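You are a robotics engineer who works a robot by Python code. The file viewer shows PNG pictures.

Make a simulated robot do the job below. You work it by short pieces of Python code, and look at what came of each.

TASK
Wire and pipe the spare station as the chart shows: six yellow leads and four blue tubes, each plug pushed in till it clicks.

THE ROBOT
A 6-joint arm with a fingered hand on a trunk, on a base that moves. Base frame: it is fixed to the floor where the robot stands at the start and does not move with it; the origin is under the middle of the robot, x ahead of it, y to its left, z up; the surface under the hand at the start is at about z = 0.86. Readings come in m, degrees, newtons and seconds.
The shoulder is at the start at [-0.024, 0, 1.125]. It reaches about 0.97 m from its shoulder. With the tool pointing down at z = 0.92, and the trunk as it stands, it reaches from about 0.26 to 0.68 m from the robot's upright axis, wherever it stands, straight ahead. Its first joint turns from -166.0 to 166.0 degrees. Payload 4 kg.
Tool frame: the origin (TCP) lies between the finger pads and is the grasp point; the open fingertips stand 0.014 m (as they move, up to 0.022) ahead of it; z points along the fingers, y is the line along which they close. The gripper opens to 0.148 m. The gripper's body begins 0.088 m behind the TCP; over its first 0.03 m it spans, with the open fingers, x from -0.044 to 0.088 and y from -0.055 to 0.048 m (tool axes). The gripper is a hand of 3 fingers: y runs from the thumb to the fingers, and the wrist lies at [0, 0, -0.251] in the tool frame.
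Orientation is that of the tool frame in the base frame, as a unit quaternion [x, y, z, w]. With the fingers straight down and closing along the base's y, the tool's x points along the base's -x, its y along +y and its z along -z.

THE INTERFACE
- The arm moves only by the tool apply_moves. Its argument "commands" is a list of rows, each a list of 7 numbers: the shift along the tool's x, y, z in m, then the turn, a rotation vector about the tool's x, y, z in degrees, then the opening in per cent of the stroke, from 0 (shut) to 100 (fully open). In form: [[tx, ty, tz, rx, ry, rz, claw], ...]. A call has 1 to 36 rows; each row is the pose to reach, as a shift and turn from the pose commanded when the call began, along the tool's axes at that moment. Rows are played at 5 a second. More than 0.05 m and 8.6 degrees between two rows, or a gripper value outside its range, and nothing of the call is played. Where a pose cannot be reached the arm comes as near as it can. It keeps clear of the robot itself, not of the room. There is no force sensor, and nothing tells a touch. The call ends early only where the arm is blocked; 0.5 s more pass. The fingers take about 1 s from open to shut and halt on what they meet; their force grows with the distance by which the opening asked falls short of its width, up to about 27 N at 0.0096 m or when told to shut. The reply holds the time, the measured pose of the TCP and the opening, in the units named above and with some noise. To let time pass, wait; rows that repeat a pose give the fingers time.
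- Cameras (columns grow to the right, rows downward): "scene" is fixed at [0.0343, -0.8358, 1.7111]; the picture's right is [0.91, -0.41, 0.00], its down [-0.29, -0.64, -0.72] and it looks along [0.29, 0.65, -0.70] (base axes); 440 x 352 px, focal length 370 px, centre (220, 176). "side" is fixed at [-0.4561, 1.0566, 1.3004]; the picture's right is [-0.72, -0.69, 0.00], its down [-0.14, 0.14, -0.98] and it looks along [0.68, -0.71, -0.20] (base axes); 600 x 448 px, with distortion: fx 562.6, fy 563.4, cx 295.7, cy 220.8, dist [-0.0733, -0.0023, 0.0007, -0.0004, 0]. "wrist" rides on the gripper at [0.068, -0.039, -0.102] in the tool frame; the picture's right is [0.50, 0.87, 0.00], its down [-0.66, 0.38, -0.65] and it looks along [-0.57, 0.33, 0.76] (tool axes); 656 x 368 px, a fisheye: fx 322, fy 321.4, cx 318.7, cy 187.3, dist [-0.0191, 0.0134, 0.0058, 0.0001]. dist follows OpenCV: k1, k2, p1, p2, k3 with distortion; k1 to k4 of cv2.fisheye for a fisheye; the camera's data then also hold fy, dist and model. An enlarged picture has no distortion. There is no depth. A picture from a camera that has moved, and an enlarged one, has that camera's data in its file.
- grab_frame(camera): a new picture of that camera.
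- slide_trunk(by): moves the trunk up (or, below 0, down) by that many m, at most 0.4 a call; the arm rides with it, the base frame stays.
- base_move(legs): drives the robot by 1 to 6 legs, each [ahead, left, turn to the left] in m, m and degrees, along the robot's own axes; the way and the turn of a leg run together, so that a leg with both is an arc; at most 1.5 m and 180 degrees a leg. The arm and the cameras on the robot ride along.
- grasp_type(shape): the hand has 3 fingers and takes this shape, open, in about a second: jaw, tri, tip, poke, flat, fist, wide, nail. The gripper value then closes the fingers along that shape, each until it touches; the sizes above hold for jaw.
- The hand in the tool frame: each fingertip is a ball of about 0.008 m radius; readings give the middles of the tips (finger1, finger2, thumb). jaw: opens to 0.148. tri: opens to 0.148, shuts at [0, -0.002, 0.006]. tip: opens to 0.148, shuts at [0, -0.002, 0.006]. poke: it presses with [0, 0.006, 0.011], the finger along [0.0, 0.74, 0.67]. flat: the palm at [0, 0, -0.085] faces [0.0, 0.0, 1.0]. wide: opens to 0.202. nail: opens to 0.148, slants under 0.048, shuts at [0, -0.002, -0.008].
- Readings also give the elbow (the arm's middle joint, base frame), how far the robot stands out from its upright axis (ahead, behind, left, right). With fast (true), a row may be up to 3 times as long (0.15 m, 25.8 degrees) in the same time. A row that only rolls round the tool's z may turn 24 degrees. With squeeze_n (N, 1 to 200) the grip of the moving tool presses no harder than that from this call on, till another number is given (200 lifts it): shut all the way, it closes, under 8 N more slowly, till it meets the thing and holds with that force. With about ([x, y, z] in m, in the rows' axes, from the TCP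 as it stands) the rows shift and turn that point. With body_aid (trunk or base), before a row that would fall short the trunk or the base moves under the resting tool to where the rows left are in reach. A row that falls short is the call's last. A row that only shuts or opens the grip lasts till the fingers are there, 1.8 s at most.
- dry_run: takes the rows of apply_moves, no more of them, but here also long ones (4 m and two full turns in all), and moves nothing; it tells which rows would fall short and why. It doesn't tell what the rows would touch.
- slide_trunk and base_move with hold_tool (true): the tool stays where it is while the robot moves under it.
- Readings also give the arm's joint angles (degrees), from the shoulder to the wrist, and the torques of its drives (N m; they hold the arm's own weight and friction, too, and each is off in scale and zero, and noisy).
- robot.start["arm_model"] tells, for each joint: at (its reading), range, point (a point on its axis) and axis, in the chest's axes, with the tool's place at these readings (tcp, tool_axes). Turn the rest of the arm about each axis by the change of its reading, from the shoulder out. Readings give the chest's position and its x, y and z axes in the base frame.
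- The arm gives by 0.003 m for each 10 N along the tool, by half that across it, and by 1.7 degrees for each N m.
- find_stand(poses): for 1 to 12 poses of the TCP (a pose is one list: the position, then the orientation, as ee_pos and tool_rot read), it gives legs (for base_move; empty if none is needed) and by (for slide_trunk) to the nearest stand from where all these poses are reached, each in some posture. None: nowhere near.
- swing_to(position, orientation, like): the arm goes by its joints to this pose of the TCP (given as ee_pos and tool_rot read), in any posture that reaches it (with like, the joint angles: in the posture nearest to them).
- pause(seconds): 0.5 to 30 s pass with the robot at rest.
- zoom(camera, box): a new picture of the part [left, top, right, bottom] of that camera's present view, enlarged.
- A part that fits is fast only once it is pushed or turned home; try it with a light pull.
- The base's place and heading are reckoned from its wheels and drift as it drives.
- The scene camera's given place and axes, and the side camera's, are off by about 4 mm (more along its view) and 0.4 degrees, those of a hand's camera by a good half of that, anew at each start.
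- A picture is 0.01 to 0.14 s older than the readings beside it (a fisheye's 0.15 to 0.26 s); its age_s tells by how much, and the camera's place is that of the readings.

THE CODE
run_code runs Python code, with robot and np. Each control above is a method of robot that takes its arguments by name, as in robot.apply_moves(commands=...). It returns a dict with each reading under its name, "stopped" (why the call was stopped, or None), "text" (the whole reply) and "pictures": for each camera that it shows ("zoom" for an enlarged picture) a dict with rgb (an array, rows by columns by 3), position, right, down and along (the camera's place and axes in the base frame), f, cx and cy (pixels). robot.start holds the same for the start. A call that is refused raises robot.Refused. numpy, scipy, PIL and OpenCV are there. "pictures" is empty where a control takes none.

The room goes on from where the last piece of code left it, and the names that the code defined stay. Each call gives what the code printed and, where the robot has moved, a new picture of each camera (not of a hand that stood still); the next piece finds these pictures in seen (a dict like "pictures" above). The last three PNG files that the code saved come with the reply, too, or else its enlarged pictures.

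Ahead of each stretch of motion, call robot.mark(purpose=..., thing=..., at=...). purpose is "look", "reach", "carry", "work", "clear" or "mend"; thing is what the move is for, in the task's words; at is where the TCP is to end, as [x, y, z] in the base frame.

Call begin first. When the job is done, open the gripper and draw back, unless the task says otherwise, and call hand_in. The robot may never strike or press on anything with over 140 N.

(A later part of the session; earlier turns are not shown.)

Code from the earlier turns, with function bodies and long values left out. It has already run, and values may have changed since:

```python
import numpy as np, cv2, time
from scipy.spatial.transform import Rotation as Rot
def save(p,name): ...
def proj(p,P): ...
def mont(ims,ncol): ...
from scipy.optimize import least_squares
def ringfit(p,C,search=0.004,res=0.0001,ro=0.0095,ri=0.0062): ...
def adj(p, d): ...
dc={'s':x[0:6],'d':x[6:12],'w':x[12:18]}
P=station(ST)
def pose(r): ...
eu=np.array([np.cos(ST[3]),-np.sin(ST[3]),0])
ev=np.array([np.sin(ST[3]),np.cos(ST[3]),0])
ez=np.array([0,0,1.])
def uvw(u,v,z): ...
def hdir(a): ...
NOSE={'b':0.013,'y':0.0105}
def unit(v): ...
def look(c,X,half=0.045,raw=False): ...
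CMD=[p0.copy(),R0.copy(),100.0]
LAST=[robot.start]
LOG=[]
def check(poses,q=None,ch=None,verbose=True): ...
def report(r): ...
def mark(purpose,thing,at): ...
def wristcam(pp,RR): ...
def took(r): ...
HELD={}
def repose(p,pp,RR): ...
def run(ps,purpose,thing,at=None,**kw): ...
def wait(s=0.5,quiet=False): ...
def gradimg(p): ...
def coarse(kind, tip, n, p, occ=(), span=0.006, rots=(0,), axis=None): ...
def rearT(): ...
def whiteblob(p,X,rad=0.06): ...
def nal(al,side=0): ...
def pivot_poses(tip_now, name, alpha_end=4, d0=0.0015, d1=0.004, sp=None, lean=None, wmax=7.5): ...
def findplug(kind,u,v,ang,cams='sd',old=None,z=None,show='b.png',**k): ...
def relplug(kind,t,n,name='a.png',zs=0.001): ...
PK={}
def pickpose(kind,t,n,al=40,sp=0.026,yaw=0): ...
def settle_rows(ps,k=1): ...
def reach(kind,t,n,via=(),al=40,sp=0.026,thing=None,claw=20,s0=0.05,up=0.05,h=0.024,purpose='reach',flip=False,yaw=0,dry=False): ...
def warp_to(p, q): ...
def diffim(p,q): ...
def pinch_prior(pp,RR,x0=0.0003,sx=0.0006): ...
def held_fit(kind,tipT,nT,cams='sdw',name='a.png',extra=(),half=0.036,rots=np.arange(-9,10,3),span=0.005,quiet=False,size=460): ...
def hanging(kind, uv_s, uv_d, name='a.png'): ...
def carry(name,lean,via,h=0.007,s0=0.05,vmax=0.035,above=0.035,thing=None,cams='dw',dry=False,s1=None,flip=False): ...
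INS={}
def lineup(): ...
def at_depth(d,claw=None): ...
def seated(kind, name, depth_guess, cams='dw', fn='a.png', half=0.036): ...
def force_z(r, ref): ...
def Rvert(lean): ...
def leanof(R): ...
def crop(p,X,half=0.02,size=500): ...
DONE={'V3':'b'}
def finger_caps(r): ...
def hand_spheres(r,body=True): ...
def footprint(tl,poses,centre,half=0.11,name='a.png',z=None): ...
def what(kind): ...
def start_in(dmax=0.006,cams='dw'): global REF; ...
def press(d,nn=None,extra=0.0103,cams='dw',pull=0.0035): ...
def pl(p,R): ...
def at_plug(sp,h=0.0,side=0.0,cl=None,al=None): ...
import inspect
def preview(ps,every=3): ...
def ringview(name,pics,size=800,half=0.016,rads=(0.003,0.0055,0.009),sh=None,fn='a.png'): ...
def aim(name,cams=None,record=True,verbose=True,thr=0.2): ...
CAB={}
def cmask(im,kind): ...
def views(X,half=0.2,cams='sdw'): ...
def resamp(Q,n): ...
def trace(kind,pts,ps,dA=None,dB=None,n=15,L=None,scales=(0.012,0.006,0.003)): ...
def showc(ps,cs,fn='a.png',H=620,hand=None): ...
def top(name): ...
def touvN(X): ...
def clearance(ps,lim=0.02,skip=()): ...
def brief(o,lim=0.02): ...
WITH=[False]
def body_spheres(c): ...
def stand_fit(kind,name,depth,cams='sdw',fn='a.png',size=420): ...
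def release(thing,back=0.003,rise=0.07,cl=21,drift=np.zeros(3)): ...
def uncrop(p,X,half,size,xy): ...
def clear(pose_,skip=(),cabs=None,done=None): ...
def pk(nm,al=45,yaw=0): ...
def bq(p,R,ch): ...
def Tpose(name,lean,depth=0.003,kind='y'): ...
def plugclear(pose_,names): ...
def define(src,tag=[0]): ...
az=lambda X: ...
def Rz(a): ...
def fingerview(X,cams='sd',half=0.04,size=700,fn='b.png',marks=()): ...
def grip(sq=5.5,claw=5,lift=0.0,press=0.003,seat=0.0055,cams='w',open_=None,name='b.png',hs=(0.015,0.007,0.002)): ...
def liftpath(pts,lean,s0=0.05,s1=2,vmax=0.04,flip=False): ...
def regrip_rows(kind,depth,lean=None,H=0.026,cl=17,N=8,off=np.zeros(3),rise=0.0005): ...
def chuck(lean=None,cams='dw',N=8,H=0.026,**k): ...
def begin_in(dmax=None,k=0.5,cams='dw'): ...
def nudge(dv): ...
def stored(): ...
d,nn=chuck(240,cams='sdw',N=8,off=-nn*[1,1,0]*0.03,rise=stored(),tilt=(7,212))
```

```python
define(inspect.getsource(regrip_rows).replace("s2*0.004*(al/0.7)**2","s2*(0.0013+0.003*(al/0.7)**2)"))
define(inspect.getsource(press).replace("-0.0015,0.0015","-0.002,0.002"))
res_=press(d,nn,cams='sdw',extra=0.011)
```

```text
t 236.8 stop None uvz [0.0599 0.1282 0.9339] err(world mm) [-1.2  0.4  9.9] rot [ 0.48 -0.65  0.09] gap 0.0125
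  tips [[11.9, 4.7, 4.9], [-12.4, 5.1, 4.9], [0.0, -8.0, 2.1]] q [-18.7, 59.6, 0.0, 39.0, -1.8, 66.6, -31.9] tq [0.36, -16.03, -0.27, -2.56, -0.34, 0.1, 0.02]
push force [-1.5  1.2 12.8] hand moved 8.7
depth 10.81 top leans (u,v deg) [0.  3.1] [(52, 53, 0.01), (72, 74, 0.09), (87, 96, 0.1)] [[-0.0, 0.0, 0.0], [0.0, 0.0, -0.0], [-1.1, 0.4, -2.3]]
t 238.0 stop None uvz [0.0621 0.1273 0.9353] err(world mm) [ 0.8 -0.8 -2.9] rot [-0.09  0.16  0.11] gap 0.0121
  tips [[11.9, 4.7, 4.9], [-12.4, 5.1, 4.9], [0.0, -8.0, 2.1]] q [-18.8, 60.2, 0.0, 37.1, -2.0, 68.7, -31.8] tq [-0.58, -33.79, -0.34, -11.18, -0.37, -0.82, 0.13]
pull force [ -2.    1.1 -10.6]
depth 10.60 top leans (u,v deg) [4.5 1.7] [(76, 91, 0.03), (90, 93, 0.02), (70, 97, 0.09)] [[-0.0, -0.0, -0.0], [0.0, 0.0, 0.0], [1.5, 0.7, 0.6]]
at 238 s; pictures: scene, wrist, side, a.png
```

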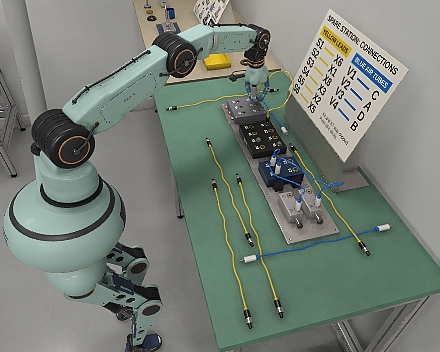

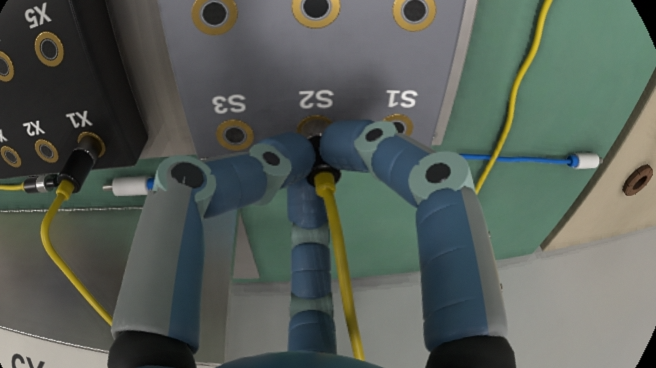

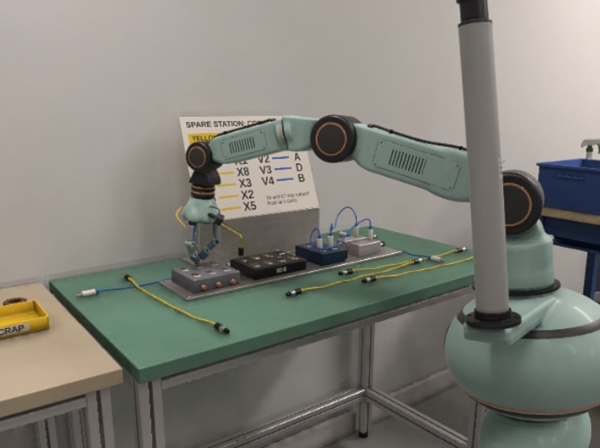

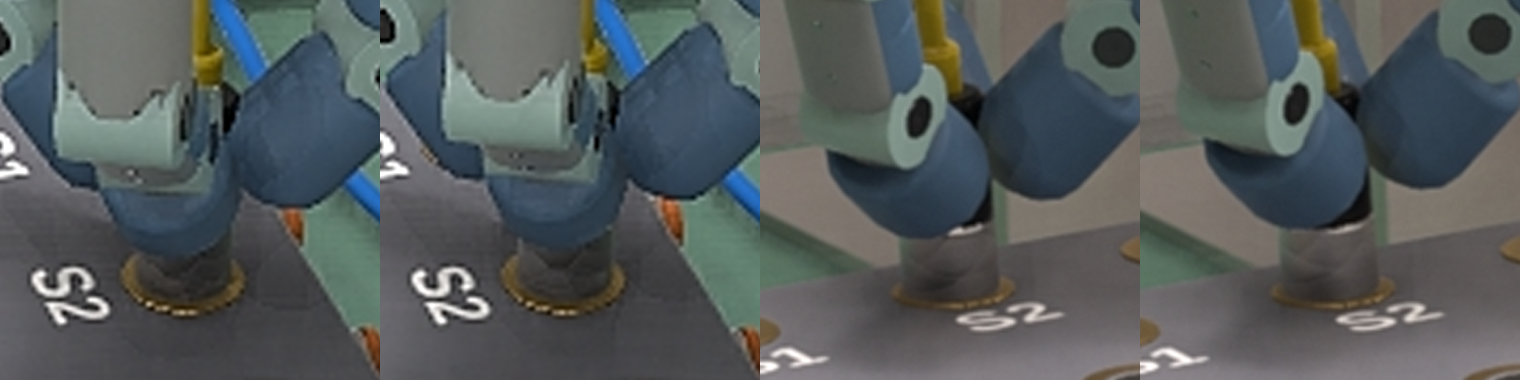

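```python
DONE['S2']='y'
p,R=CMD[0].copy(),CMD[1].copy(); b=hdir(225)
ps=[(p-ez*0.003,R,21),(p-ez*0.001,R,21),(p+ez*0.012+b*0.001,R,21),(p+ez*0.04+b*0.012,R,21),(p+ez*0.07+b*0.04,R,21),(p+ez*0.095+b*0.075,R,21),(p+ez*0.115+b*0.11,R,21),(p+ez*0.125+b*0.13,R,21)]
_=clearance(ps,skip=('pS2',))
r=run(ps,'clear','yellow lead plug in S2')
X=uvw(0.08,0.07,0.96); save(mont([crop(look(c,X,0.17),X,0.17,800) for c in 'sd'],2),'a.png')
```

```text
clear mm(row): S 13(0)
rows 8 margin 35 maxstep 11 err 0.0000 q end [-15.  28.  77.  -1.  61. -35.] min|q6| 61
t 240.1 stop None uvz [-0.0313  0.0362  1.066 ] err(world mm) [-0.5  0.3  2.8] rot [ 0.02 -0.24 -0.04] gap 0.0311
  tips [[19.6, 10.5, 5.6], [-21.2, 12.1, 5.8], [0.1, -22.6, 5.8]] q [-15.4, 27.6, 0.0, 77.4, -1.3, 60.6, -35.2] tq [-0.91, -19.56, -0.07, -7.58, 0.04, 0.03, 0.09]
at 240 s; pictures: scene, wrist, side, a.png
```

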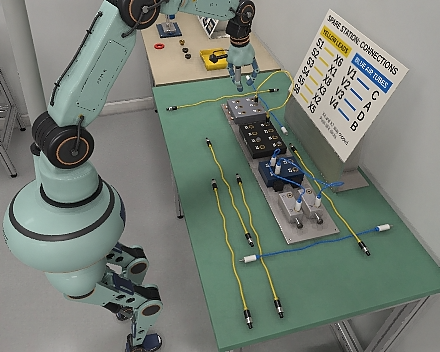

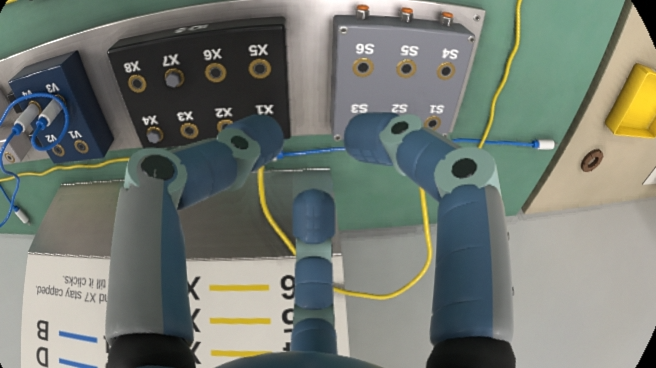

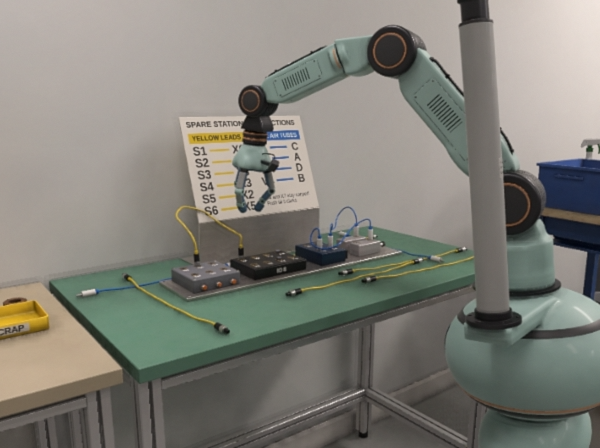

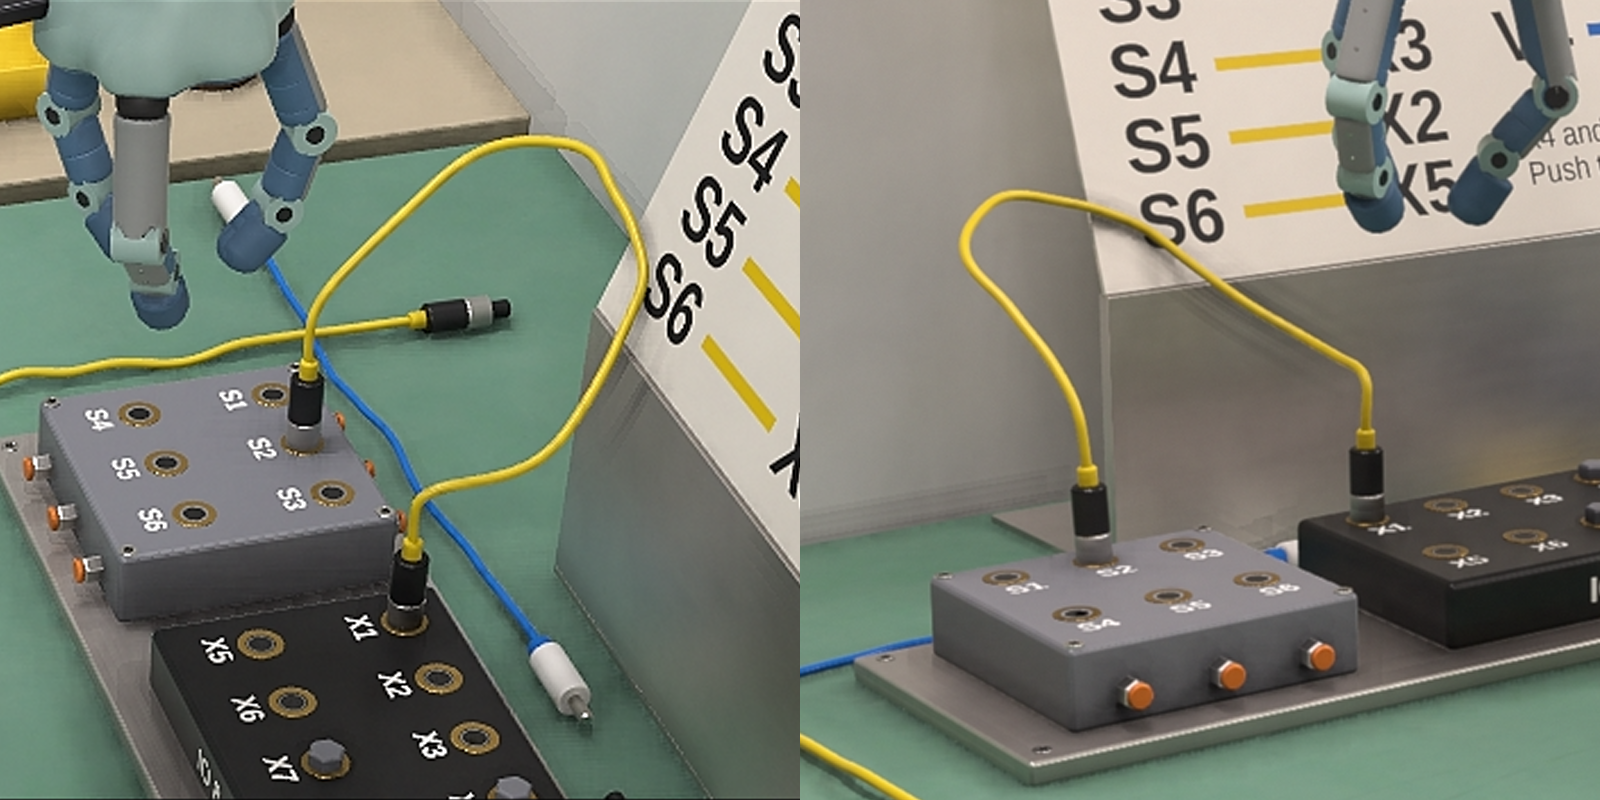

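```python
wait(0.5,True)
vs=views(uvw(0.1,0.07,0.97),0.17)
CAB['X1']=trace('y',[top('X1'),uvw(0.07,0.003,0.965),uvw(0.125,0.02,0.985),uvw(0.16,0.07,1.025),uvw(0.15,0.135,1.04),uvw(0.1,0.14,1.01),uvw(0.065,0.13,0.97),top('S2')],vs,ez,ez); showc(vs,[CAB['X1']],'b.png')
def wobs(names_,search=0.006,thr=0.7):
    pp,RR=pose(LAST[0]); out=[]
    for nm in names_:
        w=adj(wristcam(pp,RR),dc['w']); uv=proj(w,P[nm])
        if not(30<uv[0]<626 and 15<uv[1]<353) or (P[nm]-w['position'])@w['along']<0.03: continue
        pa=repose(look('w',P[nm],0.02,raw=True),pp,RR); C,scv=ringfit(pa,P[nm],search=search)
        if scv>thr: out.append((nm,RR.T@unit(C-pa['position']),RR.T@(pa['position']-pp),round(scv,2),((C-P[nm])*1000).round(1)))
    return dict(pose=(pp,RR),obs=out,raw=LOG[-1])
def pnp(V,sp=0.01,sr=1.0):
    pp,RR=V['pose']
    def f(x):
        R=Rot.from_rotvec(x[3:]).as_matrix()@RR; r=[x[:3]/sp,x[3:]/np.radians(sr)]
        for nm,d_,o_,_,_ in V['obs']: X=R.T@(P[nm]-pp-x[:3])-o_; r.append((X-d_*(X@d_))/0.00015)
        return np.concatenate(r)
    o=least_squares(f,np.zeros(6),x_scale=1e-3,loss='soft_l1',f_scale=2); print('true-reading',(o.x[:3]*1000).round(1),np.degrees(o.x[3:]).round(2),'rms',np.sqrt(np.mean(o.fun**2)).round(2),'n',len(V['obs'])); return o.x
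FREE=lambda:[k for k in P if k not in DONE and k not in('X4','X7')]
V0=wobs(FREE()); print([(o[0],o[3],o[4].tolist()) for o in V0['obs']]); x0_=pnp(V0)
```

```text
[('S1', 0.8, [1.3, 0.5, 0.0]), ('S4', 0.99, [1.3, 0.4, 0.0]), ('S5', 0.99, [1.3, 0.3, 0.0]), ('S6', 0.99, [1.4, 0.3, 0.0]), ('X3', 1.0, [1.7, 0.0, 0.0]), ('X5', 1.0, [1.5, 0.2, 0.0]), ('X6', 1.0, [1.5, 0.1, 0.0]), ('X8', 1.0, [1.6, -0.1, 0.0]), ('V1', 0.97, [1.7, -0.3, 0.0])]
true-reading [-1.3 -0.3 -0.4] [ 0.03 -0.01 -0.05] rms 0.14 n 9
at 241 s; pictures: scene, wrist, side, b.png
```

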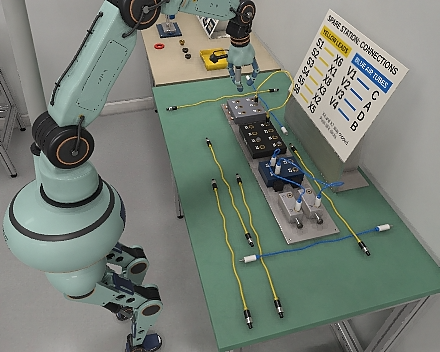

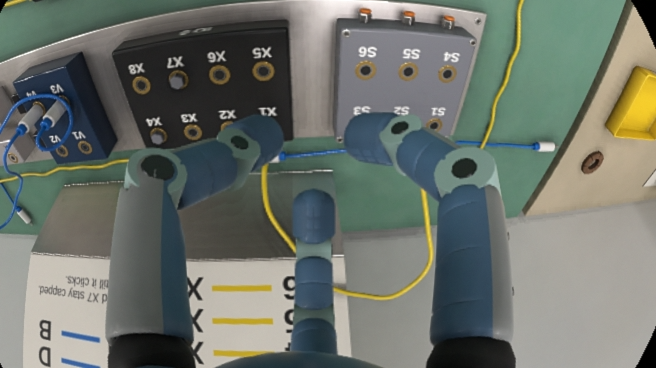

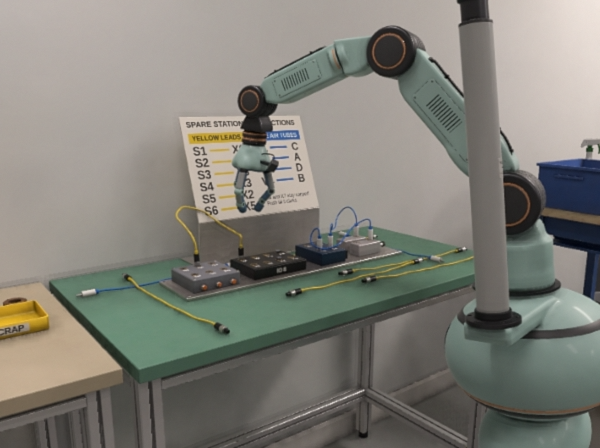

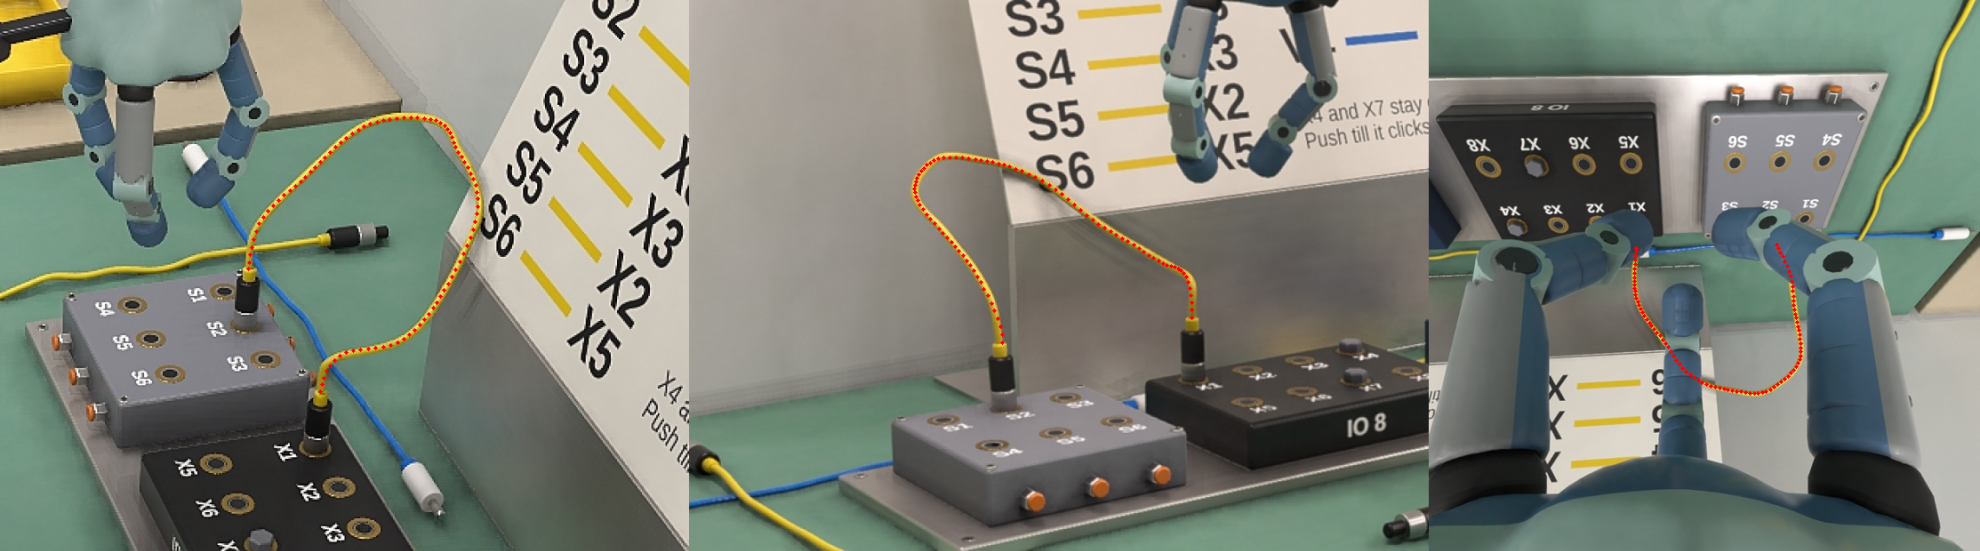

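```python
mark('reach','far plugs behind the station',CMD[0])
r=robot.base_move(legs=[[0.10,0.08,0]],hold_tool=True); took(r); print(r['text']); report(r)
```

```text
time_s: 244.1
ee_pos: [0.5648, 0.1597, 1.0637]
tool_rot: [0.334, 0.941, 0.041, 0.046]
finger_gap: 0.0311
shape: jaw
fingertips: [[0.0196, 0.0105, 0.0056], [-0.0212, 0.0121, 0.0058], [0.0001, -0.0226, 0.0058]]
joint angles: [-8.8, 11.1, 0.0, 104.0, 0.6, 50.6, -42.6]
joint torques: [-0.68, -14.73, -0.26, -6.83, 0.02, -0.03, 0.13]
elbow: [0.2276, 0.0958, 1.4684]
trunk travel left (down, up): [-0.275, 0.042]
robot x, y, heading: [0.0979, 0.0849, -0.0]
stands out: [0.527, 0.278, 0.355, 0.26]
chest position: [0.0448, 0.0812, 1.1292]
chest axes: [[0.9912, -0.0007, -0.1324], [0.0007, 1.0, -0.0002], [0.1324, 0.0001, 0.9912]]
t 244.1 stop None uvz [-0.0329  0.037   1.0637] err(world mm) [-2.   1.3  0.5] rot [-0.06 -0.09  0.11] gap 0.0311
  tips [[19.6, 10.5, 5.6], [-21.2, 12.1, 5.8], [0.1, -22.6, 5.8]] q [-8.8, 11.1, 0.0, 104.0, 0.6, 50.6, -42.6] tq [-0.68, -14.73, -0.26, -6.83, 0.02, -0.03, 0.13]
at 244 s; pictures: scene, wrist, side
```

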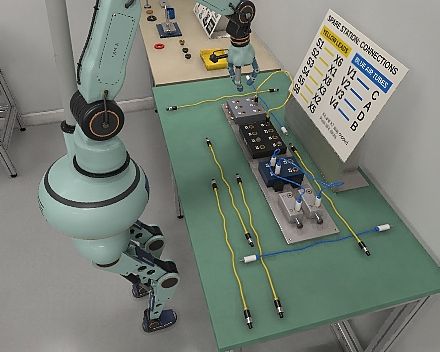

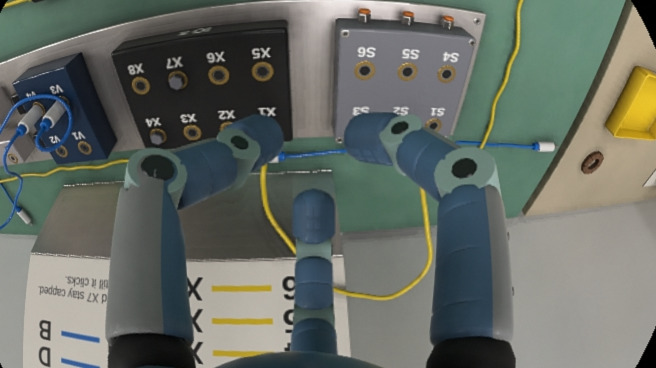

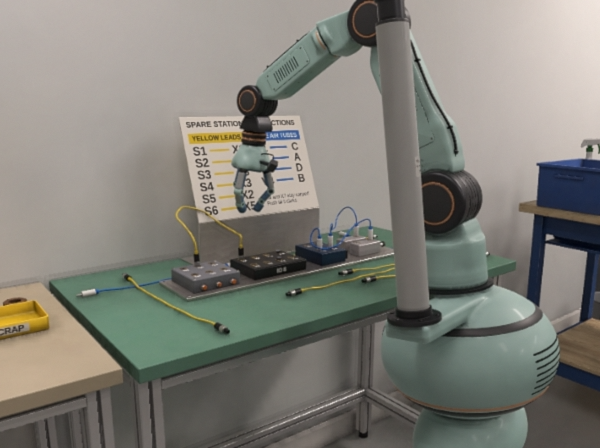

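```python
V1=wobs(FREE()); print([(o[0],o[3],o[4].tolist()) for o in V1['obs']]); x1_=pnp(V1)
tp=V1['pose'][0]+x1_[:3]; print('true - CMD',((tp-CMD[0])*1000).round(1),'before',((V0['pose'][0]+x0_[:3]-CMD[0])*1000).round(1))
print('rot true - CMD',np.degrees((Rot.from_rotvec(x1_[3:])*Rot.from_matrix(V1['pose'][1]@CMD[1].T)).as_rotvec()).round(2),'before',np.degrees((Rot.from_rotvec(x0_[3:])*Rot.from_matrix(V0['pose'][1]@CMD[1].T)).as_rotvec()).round(2))
```

```text
[('S1', 0.77, [-1.7, -0.3, 0.0]), ('S4', 0.99, [-1.2, -0.4, 0.0]), ('S5', 0.99, [-1.2, -0.1, 0.0]), ('S6', 0.99, [-1.2, 0.1, 0.0]), ('X3', 0.99, [-1.3, 1.1, 0.0]), ('X5', 0.99, [-1.0, 0.7, 0.0]), ('X6', 0.99, [-1.0, 0.9, 0.0]), ('X8', 0.99, [-1.0, 1.3, 0.0]), ('V1', 0.97, [-1.3, 2.0, 0.0])]
true-reading [ 0.4 -0.4  1.5] [0.02 0.01 0.01] rms 0.12 n 9
true - CMD [-1.6  0.8  2. ] before [-1.5 -0.   2.1]
rot true - CMD [-0.04 -0.09  0.12] before [-0.03 -0.11  0.16]
at 244 s; pictures: 820_zoom.png, 821_zoom.png, 822_zoom.png
```

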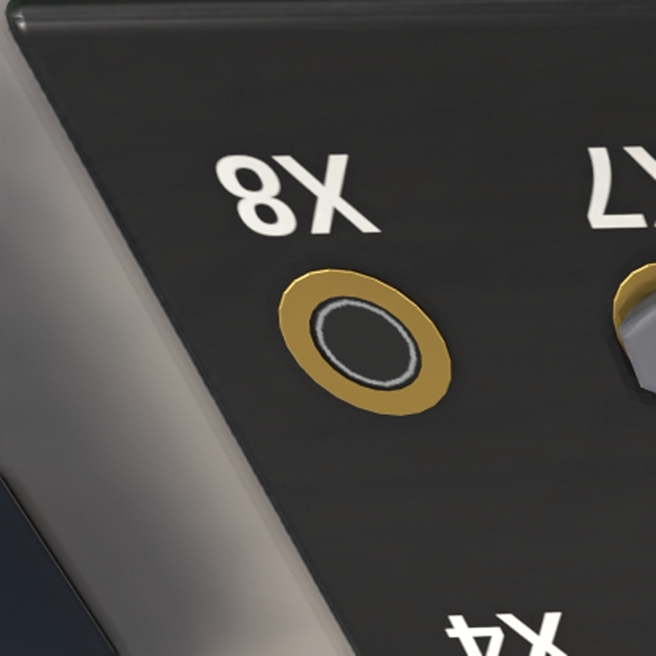

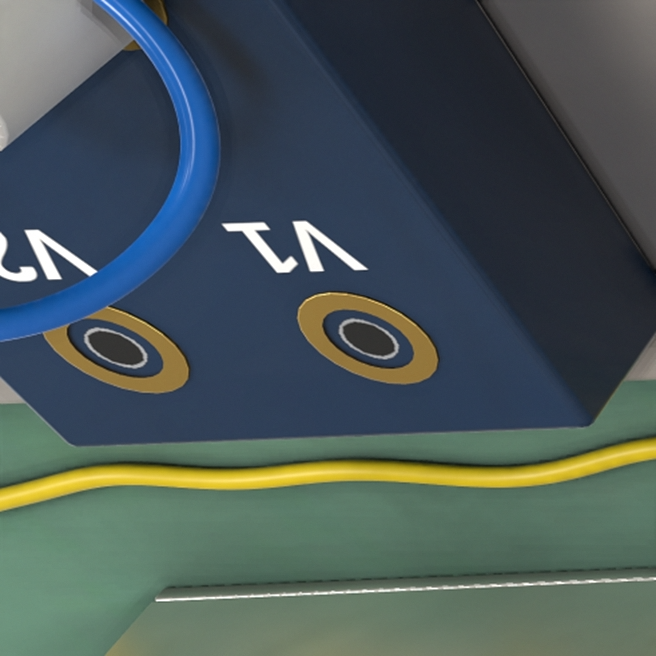

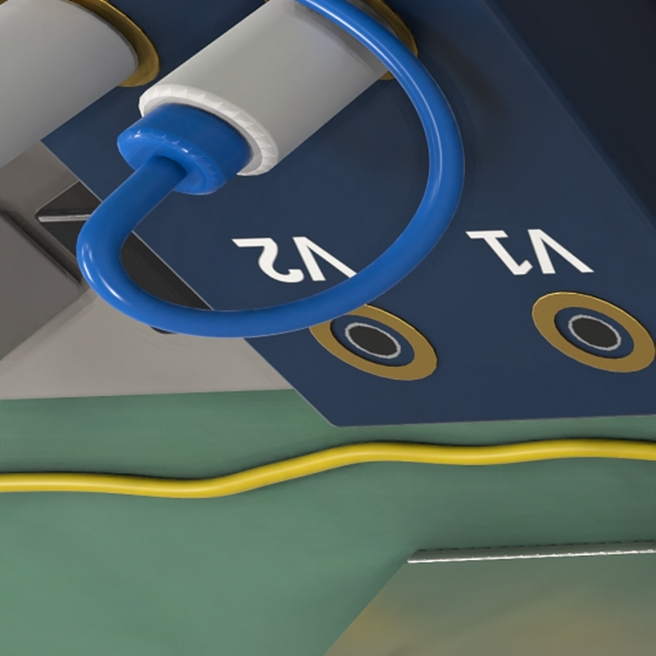

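```python
CMD[0]=CMD[0]+(tp-CMD[0])*0.5
t,n,_=findplug('y',0.217,0.272,0,cams='sd',show='b.png')
via=[uvw(0.04,0.23,1.09)]
ps=reach('y',t,n,via=via,al=44,sp=0.0255,claw=19,up=0,dry=True); _=clearance(ps); ok,qs,st=check(ps,verbose=False); print(qs[::2].round(0))
print(brief(clear(pickpose('y',t,n,44,0.0255)[:2]+(19,))))
```

```text
tip uv [0.2165 0.2694 0.8675] ang -1.2 pitch -0.4 [(194, 194, 0.02), (184, 188, 0.11)] score 4.7
q [-29.  55.  68. -73.  31. -83.]
rows 20 margin 45 maxstep 7 err 0.0000 q end [-29.  55.  68. -73.  31. -83.] min|q6| 31
clear mm(row): 
[[-11.  12. 102.  -1.  52. -41.]
 [-21.  17.  92. -11.  57. -38.]
 [-28.  22.  84. -19.  60. -42.]
 [-32.  26.  79. -26.  62. -49.]
 [-34.  29.  76. -32.  61. -58.]
 [-34.  31.  75. -38.  58. -67.]
 [-34.  35.  74. -45.  52. -76.]
 [-32.  40.  73. -53.  44. -83.]
 [-30.  47.  71. -62.  36. -88.]
 [-29.  54.  68. -71.  32. -85.]]
table -1
at 244 s; pictures: b.png
```

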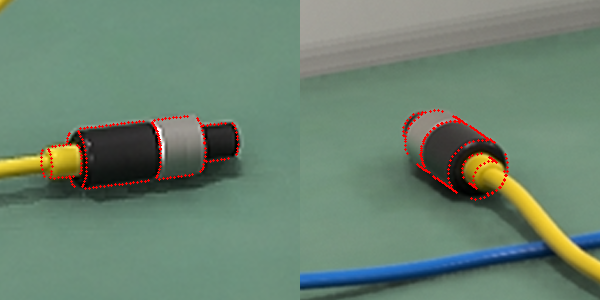

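```python
r=reach('y',t,n,via=via,al=44,sp=0.0255,claw=19,up=0)
```

```text
q [-29.  55.  68. -73.  31. -83.]
rows 20 margin 45 maxstep 7 err 0.0000 q end [-29.  55.  68. -73.  31. -83.] min|q6| 31
t 248.4 stop None uvz [0.1753 0.271  0.9048] err(world mm) [-2.8  1.3  0.2] rot [-0.32  0.07 -0.07] gap 0.0277
  tips [[17.4, 10.8, 6.9], [-19.1, 10.6, 6.2], [-0.4, -21.7, 6.1]] q [-29.1, 54.8, 0.0, 68.4, -73.1, 31.7, -82.8] tq [-1.88, -25.31, 0.11, -6.64, -0.39, 0.09, -0.01]
hand camera: shift uvz [ 1.9 -1.4  0.1] ang -0.6 [(120, 125, 0.06)] score 4.7
at 249 s; pictures: scene, wrist, side, a.png
```

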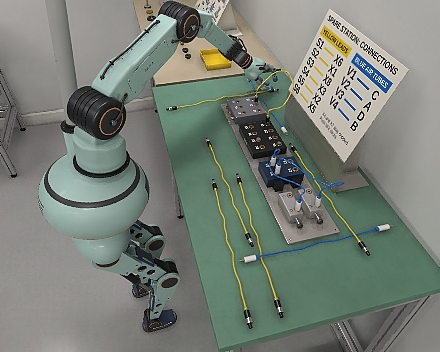

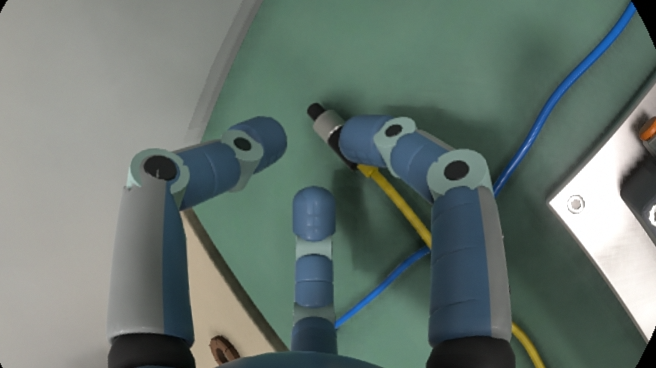

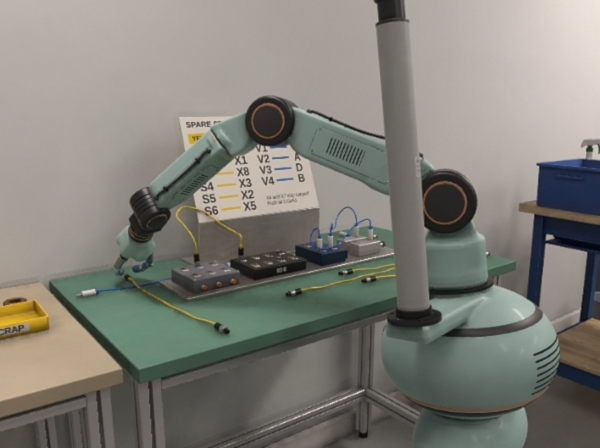

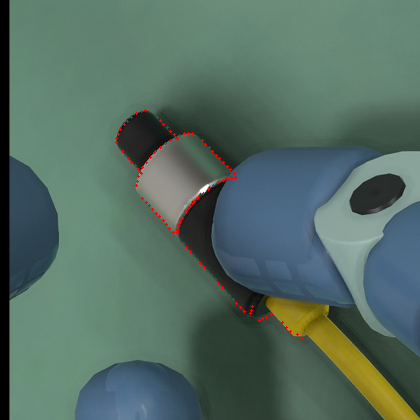

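```python
PK['t2']=PK['t']+(PK['t2']-PK['t'])*0.8
tT,nT=grip(lift=0.02,cams='sdw',seat=0.007)
WITH[0]=True
via=[uvw(0.14,0.275,0.97),uvw(0.0,0.24,1.04),uvw(-0.06,0.10,1.04)]
for lean in (225,235):
    ps=carry('X5',lean,via,s0=0.05,dry=True); b_=clearance(ps)
preview(ps); print(check(ps,verbose=False)[1][::2].round(0))
```

```text
rows 7 margin 60 maxstep 2 err 0.0000 q end [-28.  58.  66. -76.  30. -81.] min|q6| 30
t 250.6 stop None uvz [0.1824 0.2704 0.8765] err(world mm) [-1.1  1.7  2.8] rot [-0.13 -0.13 -0.33] gap 0.0136
  tips [[13.6, 4.5, 5.2], [-12.5, 4.9, 5.3], [-0.6, -10.3, 4.8]] q [-28.3, 58.4, 0.0, 66.2, -75.7, 30.3, -80.7] tq [-1.94, -22.24, -0.24, -5.38, -0.15, 0.09, 0.04]
table force [-0.2  0.4  3.9]
t 252.1 stop None uvz [0.1813 0.2694 0.9014] err(world mm) [-2.4  0.9  0.7] rot [-0.19 -0.12 -0.19] gap 0.0132
  tips [[13.0, 6.8, 5.2], [-13.1, 5.9, 4.9], [0.2, -9.3, 4.9]] q [-28.5, 55.7, 0.0, 67.2, -72.7, 30.9, -84.1] tq [-1.93, -24.99, -0.12, -7.58, -0.41, 0.14, 0.04]
tip [  0.3 -15.9  31.4] alpha 40.8 side -0.1 tilt 86.9 sp 24.9 off [ 0.4 -1.1 -1. ] [(102, 102, 0.0), (87, 91, 0.09), (107, 121, 0.07)] score [4.1, 4.7, 4.0] shifts [[0.0, -0.6, -0.7], [0.5, 1.0, -0.8], [-0.0, -0.0, -0.0]]
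q [  10.   21.  128.  105.   30. -144.]
rows 25 margin 18 maxstep 14 err 0.0000 q end [  10.   21.  128.  105.   30. -144.] min|q6| 29
clear mm(row): X 6(24)
q [  12.   23.  124.   89.   35. -139.]
rows 24 margin 23 maxstep 12 err 0.0000 q end [  12.   23.  124.   89.   35. -139.] min|q6| 31
clear mm(row): X 6(23)
0 tip [0.215 0.271 0.907] nose az -0 pitch -3 hand lean 179/46 low 0.899 cam [0.131 0.199 1.024]
3 tip [0.174 0.262 0.97 ] nose az -13 pitch -16 hand lean 171/33 low 0.969 cam [0.101 0.198 1.098]
6 tip [0.099 0.238 0.997] nose az -28 pitch -31 hand lean 165/19 low 1.004 cam [0.038 0.174 1.132]
9 tip [0.03  0.218 1.004] nose az -42 pitch -45 hand lean 191/7 low 1.018 cam [-0.024  0.147  1.138]
12 tip [-0.019  0.183  0.997] nose az -57 pitch -59 hand lean 264/12 low 1.013 cam [-0.078  0.103  1.124]
15 tip [-0.053  0.122  0.993] nose az -72 pitch -71 hand lean 264/23 low 1.008 cam [-0.128  0.038  1.108]
18 tip [-0.05   0.066  0.987] nose az -89 pitch -82 hand lean 252/33 low 1.000 cam [-0.15  -0.009  1.088]
21 tip [-0.004  0.007  0.942] nose az -106 pitch -90 hand lean 235/41 low 0.953 cam [-0.128 -0.044  1.032]
23 tip [0.    0.    0.908] nose az 143 pitch -90 hand lean 235/41 low 0.919 cam [-0.124 -0.051  0.998]
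[[ -29.   54.   68.  -71.   31.  -86.]
 [ -30.   50.   63.  -48.   42. -101.]
 [ -30.   46.   61.  -33.   52. -103.]
 [ -30.   40.   65.  -22.   58. -100.]
 [ -28.   35.   71.  -12.   60.  -95.]
 [ -25.   30.   79.   -2.   58.  -90.]
 [ -21.   24.   91.    9.   52.  -90.]
 [ -14.   18.  103.   22.   45.  -94.]
 [  -6.   13.  114.   37.   41. -101.]
 [   2.   11.  120.   53.   38. -110.]
 [  10.   15.  123.   71.   36. -122.]
 [  12.   22.  124.   87.   35. -136.]]
at 252 s; pictures: scene, wrist, side, b.png
```

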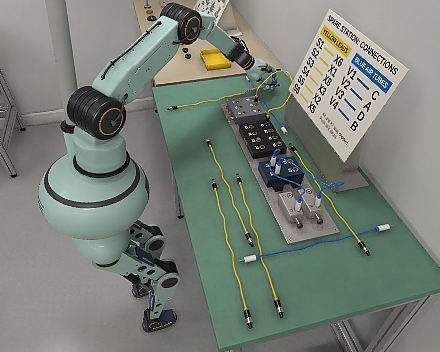

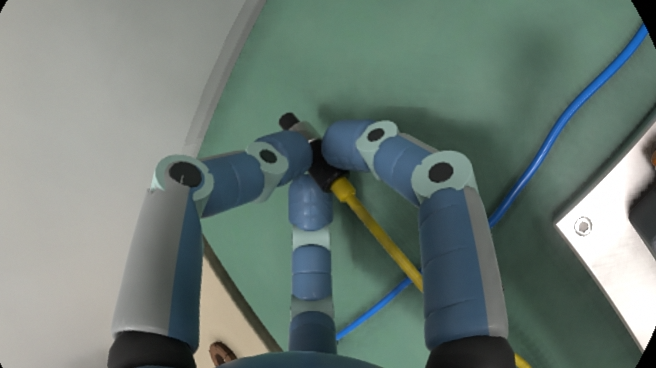

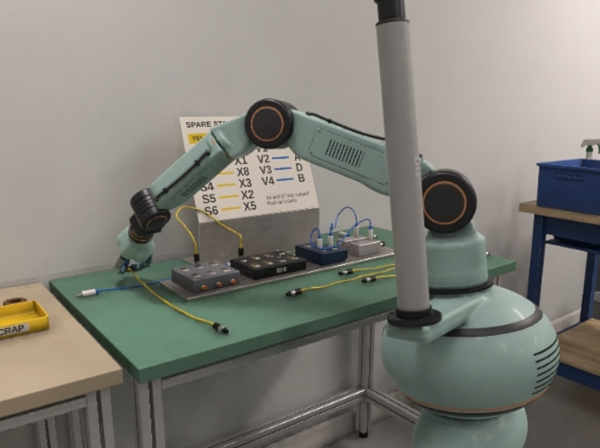

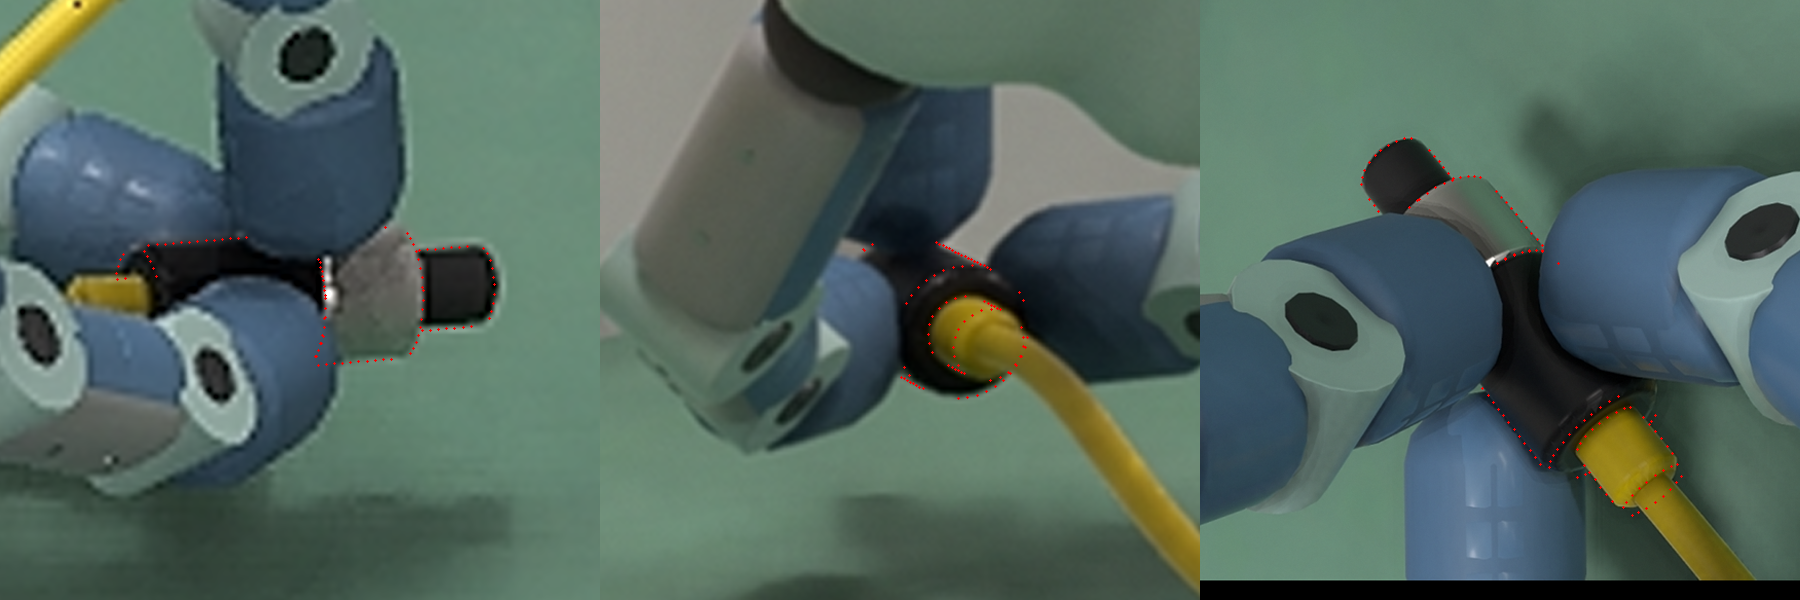

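```python
via=[uvw(0.135,0.275,0.99),uvw(0.025,0.235,1.09),uvw(-0.03,0.10,1.08)]
ps=carry('X5',235,via,s0=0.05,dry=True); b_=clearance(ps)
if min(v[0] for k,v in b_.items() if k not in('X','table'))>0.01: r=carry('X5',235,via,s0=0.05,cams='dw')
```

```text
q [  12.   23.  124.   89.   35. -139.]
rows 24 margin 23 maxstep 14 err 0.0000 q end [  12.   23.  124.   89.   35. -139.] min|q6| 31
clear mm(row): X 6(23)
q [  12.   23.  124.   89.   35. -139.]
rows 24 margin 23 maxstep 14 err 0.0000 q end [  12.   23.  124.   89.   35. -139.] min|q6| 31
t 257.4 stop None uvz [-0.0059 -0.0091  0.9428] err(world mm) [-1.6 -1.7  1.1] rot [-0.4   0.31  0.34] gap 0.0147
  tips [[13.1, 5.4, 5.0], [-13.1, 5.9, 4.9], [0.2, -8.9, 3.0]] q [12.6, 23.2, 0.0, 123.6, 87.9, 35.2, -138.0] tq [-0.59, -16.8, -0.29, -4.23, 0.26, 0.51, -0.01]
tip [ -0.6 -16.3  32.2] alpha 41.9 side -1.7 tilt 2.1 sp 25.8 off [ 0.4 -0.5 -0.4] [(97, 100, 0.01), (111, 119, 0.09)] score [3.6, 4.5] shifts [[0.8, 0.7, 0.9], [-0.0, 0.0, 0.0]]
[('d', 0.85, [-0.0, -0.0, 0.0], [0.6, -0.9, 7.5]), ('w', 0.91, [-0.9, 0.3, -1.1], [0.7, -1.8, 7.7])]
tip - socket (u,v,z mm) [ 1.65 -1.41  7.18] sd [0.2  0.13 0.15]
at 258 s; pictures: scene, wrist, side, a.png
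```

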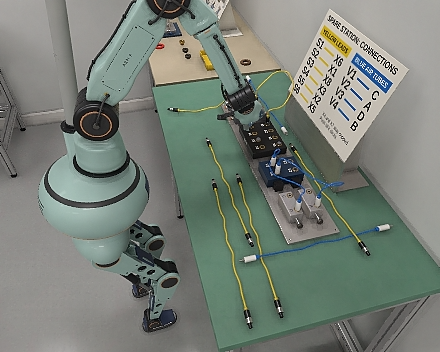

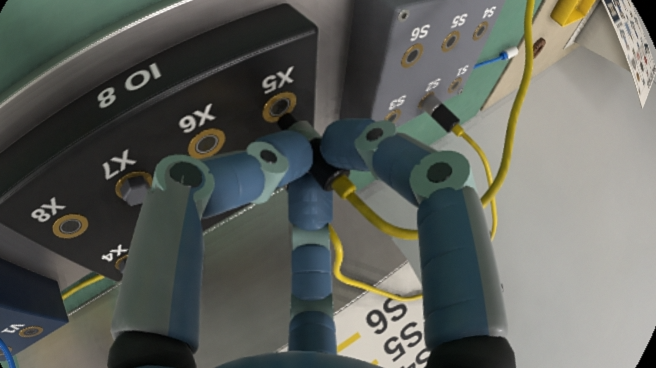

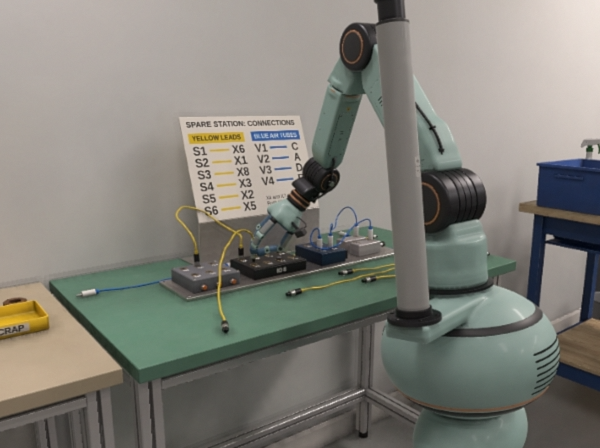

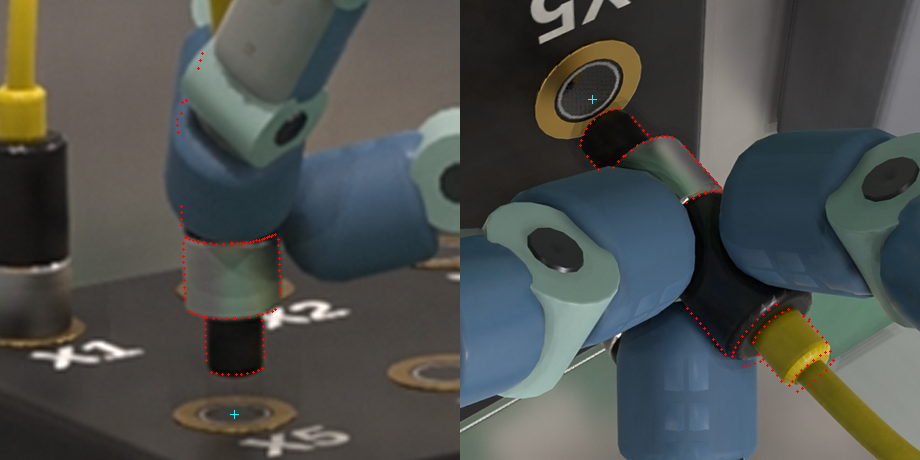

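```python
def begin_in(dmax=None,k=0.5,cams='dw',gain=(0.9,0.7)):
    kind=HELD['kind']; HELD['nw']=unit(HELD['nw']*k-ez*(1-k)); e=HELD['e']; HELD['e']=eu*(e@eu)*gain[0]+ev*(e@ev)*gain[1]+ez*e[2]
    e=start_in(dmax=dmax or (0.0057 if kind=='y' else 0.006),cams=cams); WITH[0]=False
    d,nn=stand_fit(kind,HELD['name'],float(np.clip(-e[2],0.001,0.004)),cams=cams,size=520); INS.update(d=d,nn=nn); return d,nn
d,nn=begin_in()
```

```text
rows 7 margin 23 maxstep 2 err 0.0000 q end [  13.   25.  124.   91.   36. -142.] min|q6| 36
t 259.8 stop None uvz [-0.0062 -0.0075  0.9305] err(world mm) [ 0.  -0.2  1.5] rot [-0.04 -0.01  0.25] gap 0.0137
  tips [[13.1, 5.4, 5.0], [-13.1, 6.6, 5.0], [0.3, -9.2, 3.4]] q [13.0, 25.1, 0.0, 123.7, 90.6, 36.4, -141.2] tq [0.05, -14.52, -0.29, -2.74, 0.07, -0.05, 0.03]
force [1.5 0.8 3.9]
tip [ -0.3 -15.9  31. ] alpha 43.8 side -0.8 tilt 2.5 sp 24.6 off [0.2 0.  0. ] [(109, 110, 0.09), (113, 120, 0.07)] score [3.3, 3.3] shifts [[1.1, 0.3, 1.9], [0.0, -0.0, 0.0]]
[('d', 0.67, [-0.0, -0.0, -0.0], [-0.4, 0.3, -2.8]), ('w', 0.52, [-1.2, -0.0, -1.9], [-0.3, 0.0, -2.9])]
tip - socket (u,v,z mm) [-0.55  0.23 -2.85] sd [0.69 0.62 0.3 ]
depth 2.80 top leans (u,v deg) [2.  1.8] [(92, 97, 0.09), (94, 105, 0.13)] [[-0.0, -0.0, 0.0], [-0.7, 0.4, -2.5]]
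at 260 s; pictures: scene, wrist, side, a.png
```

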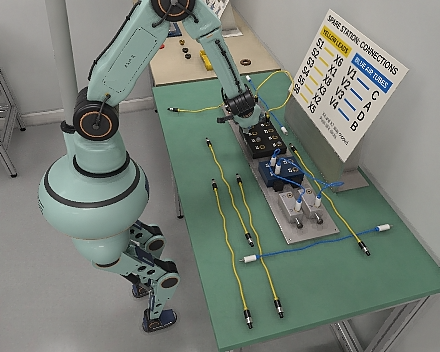

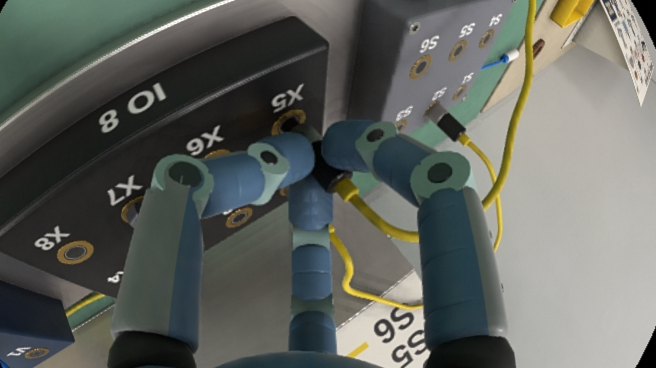

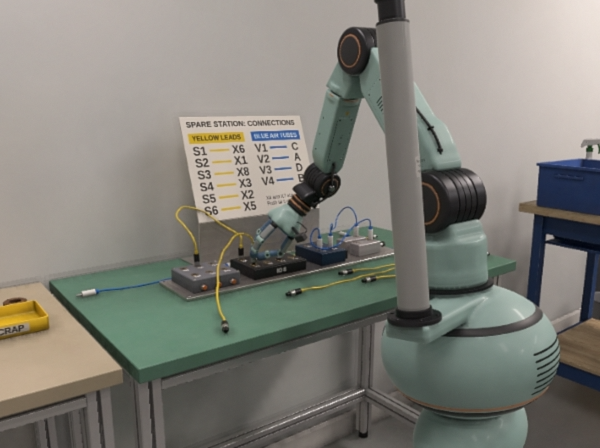

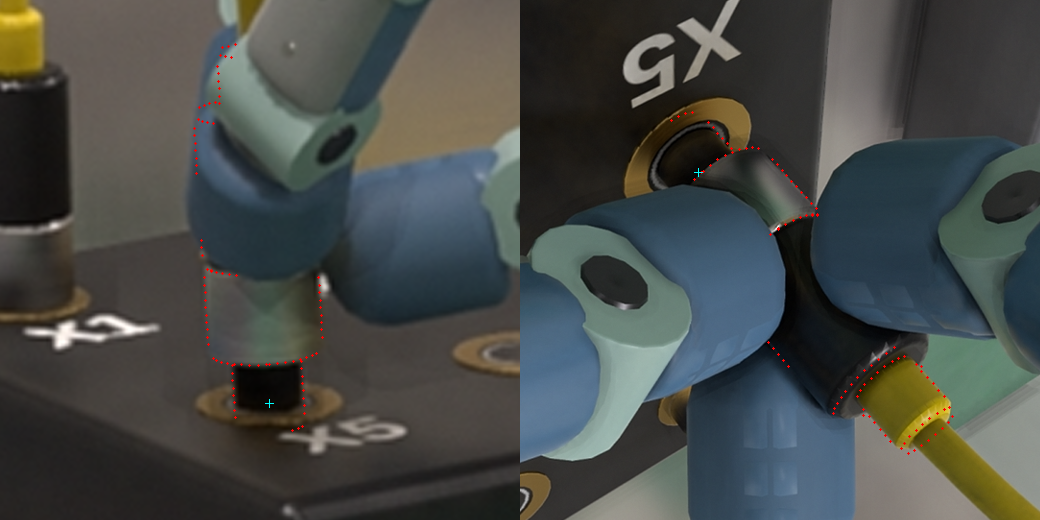

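```python
def plan_chuck(lean,**k):
    ps=regrip_rows(HELD['kind'],0.0023,lean,off=-INS['nn']*[1,1,0]*0.03,rise=stored(),**k); ok,qs,st=check(ps); b_=clearance(ps+[(ps[-1][0]-ez*(NOSE[HELD['kind']]-0.002),ps[-1][1],6),(ps[-1][0]-ez*0.008,ps[-1][1],21)]); return ok,b_
def do_chuck(lean,cams='sdw',**k):
    out=chuck(lean,cams=cams,off=-INS['nn']*[1,1,0]*0.03,rise=stored(),**k)
    if out: INS['d'],INS['nn']=out
    return out
ok,b_=plan_chuck(240,N=9)
if ok and min(v[0] for k,v in b_.items() if k[0]=='p')>0.002: d,nn=do_chuck(240,N=9)
```

```text
g0 [-0.8  9.8  5. ] h0 24.3
rows 10 margin 23 maxstep 17 err 0.0000 q end [ -4.  28. 100.  -1.  45. -46.] min|q6| 28
clear mm(row): X 0(0) cX1 7(11) pX1 7(11)
g0 [-0.8  9.8  5. ] h0 24.3
rows 10 margin 23 maxstep 17 err 0.0000 q end [ -4.  28. 100.  -1.  45. -46.] min|q6| 28
t 262.9 stop None uvz [ 8.000e-04 -1.700e-03  9.392e-01] err(world mm) [ 1.3 -0.8 -0. ] rot [ 0.15  0.07 -0.21] gap 0.025
  tips [[16.4, 9.6, 6.3], [-17.1, 9.7, 5.9], [-0.5, -20.4, 6.2]] q [-4.1, 27.7, 0.0, 99.9, -0.6, 44.8, -46.2] tq [-0.54, -19.0, -0.07, -6.07, -0.07, 0.11, 0.05]
t 264.4 stop None uvz [ 6.000e-04 -1.700e-03  9.388e-01] err(world mm) [ 1.1 -0.7 -0.4] rot [ 0.15  0.07 -0.21] gap 0.0128
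  tips [[11.8, 6.4, 4.3], [-12.1, 6.2, 4.7], [0.3, -9.5, 4.4]] q [-4.0, 27.7, 0.0, 100.0, -0.5, 44.7, -46.3] tq [0.15, -19.77, -0.28, -6.13, -0.15, 0.1, 0.02]
depth 1.83 top leans (u,v deg) [2.8 3.1] [(66, 67, 0.01), (122, 123, 0.01), (99, 105, 0.1)] [[0.0, 0.0, 0.0], [0.0, 0.0, 0.0], [-0.2, -0.9, -2.1]]
at 264 s; pictures: scene, wrist, side, a.png
```

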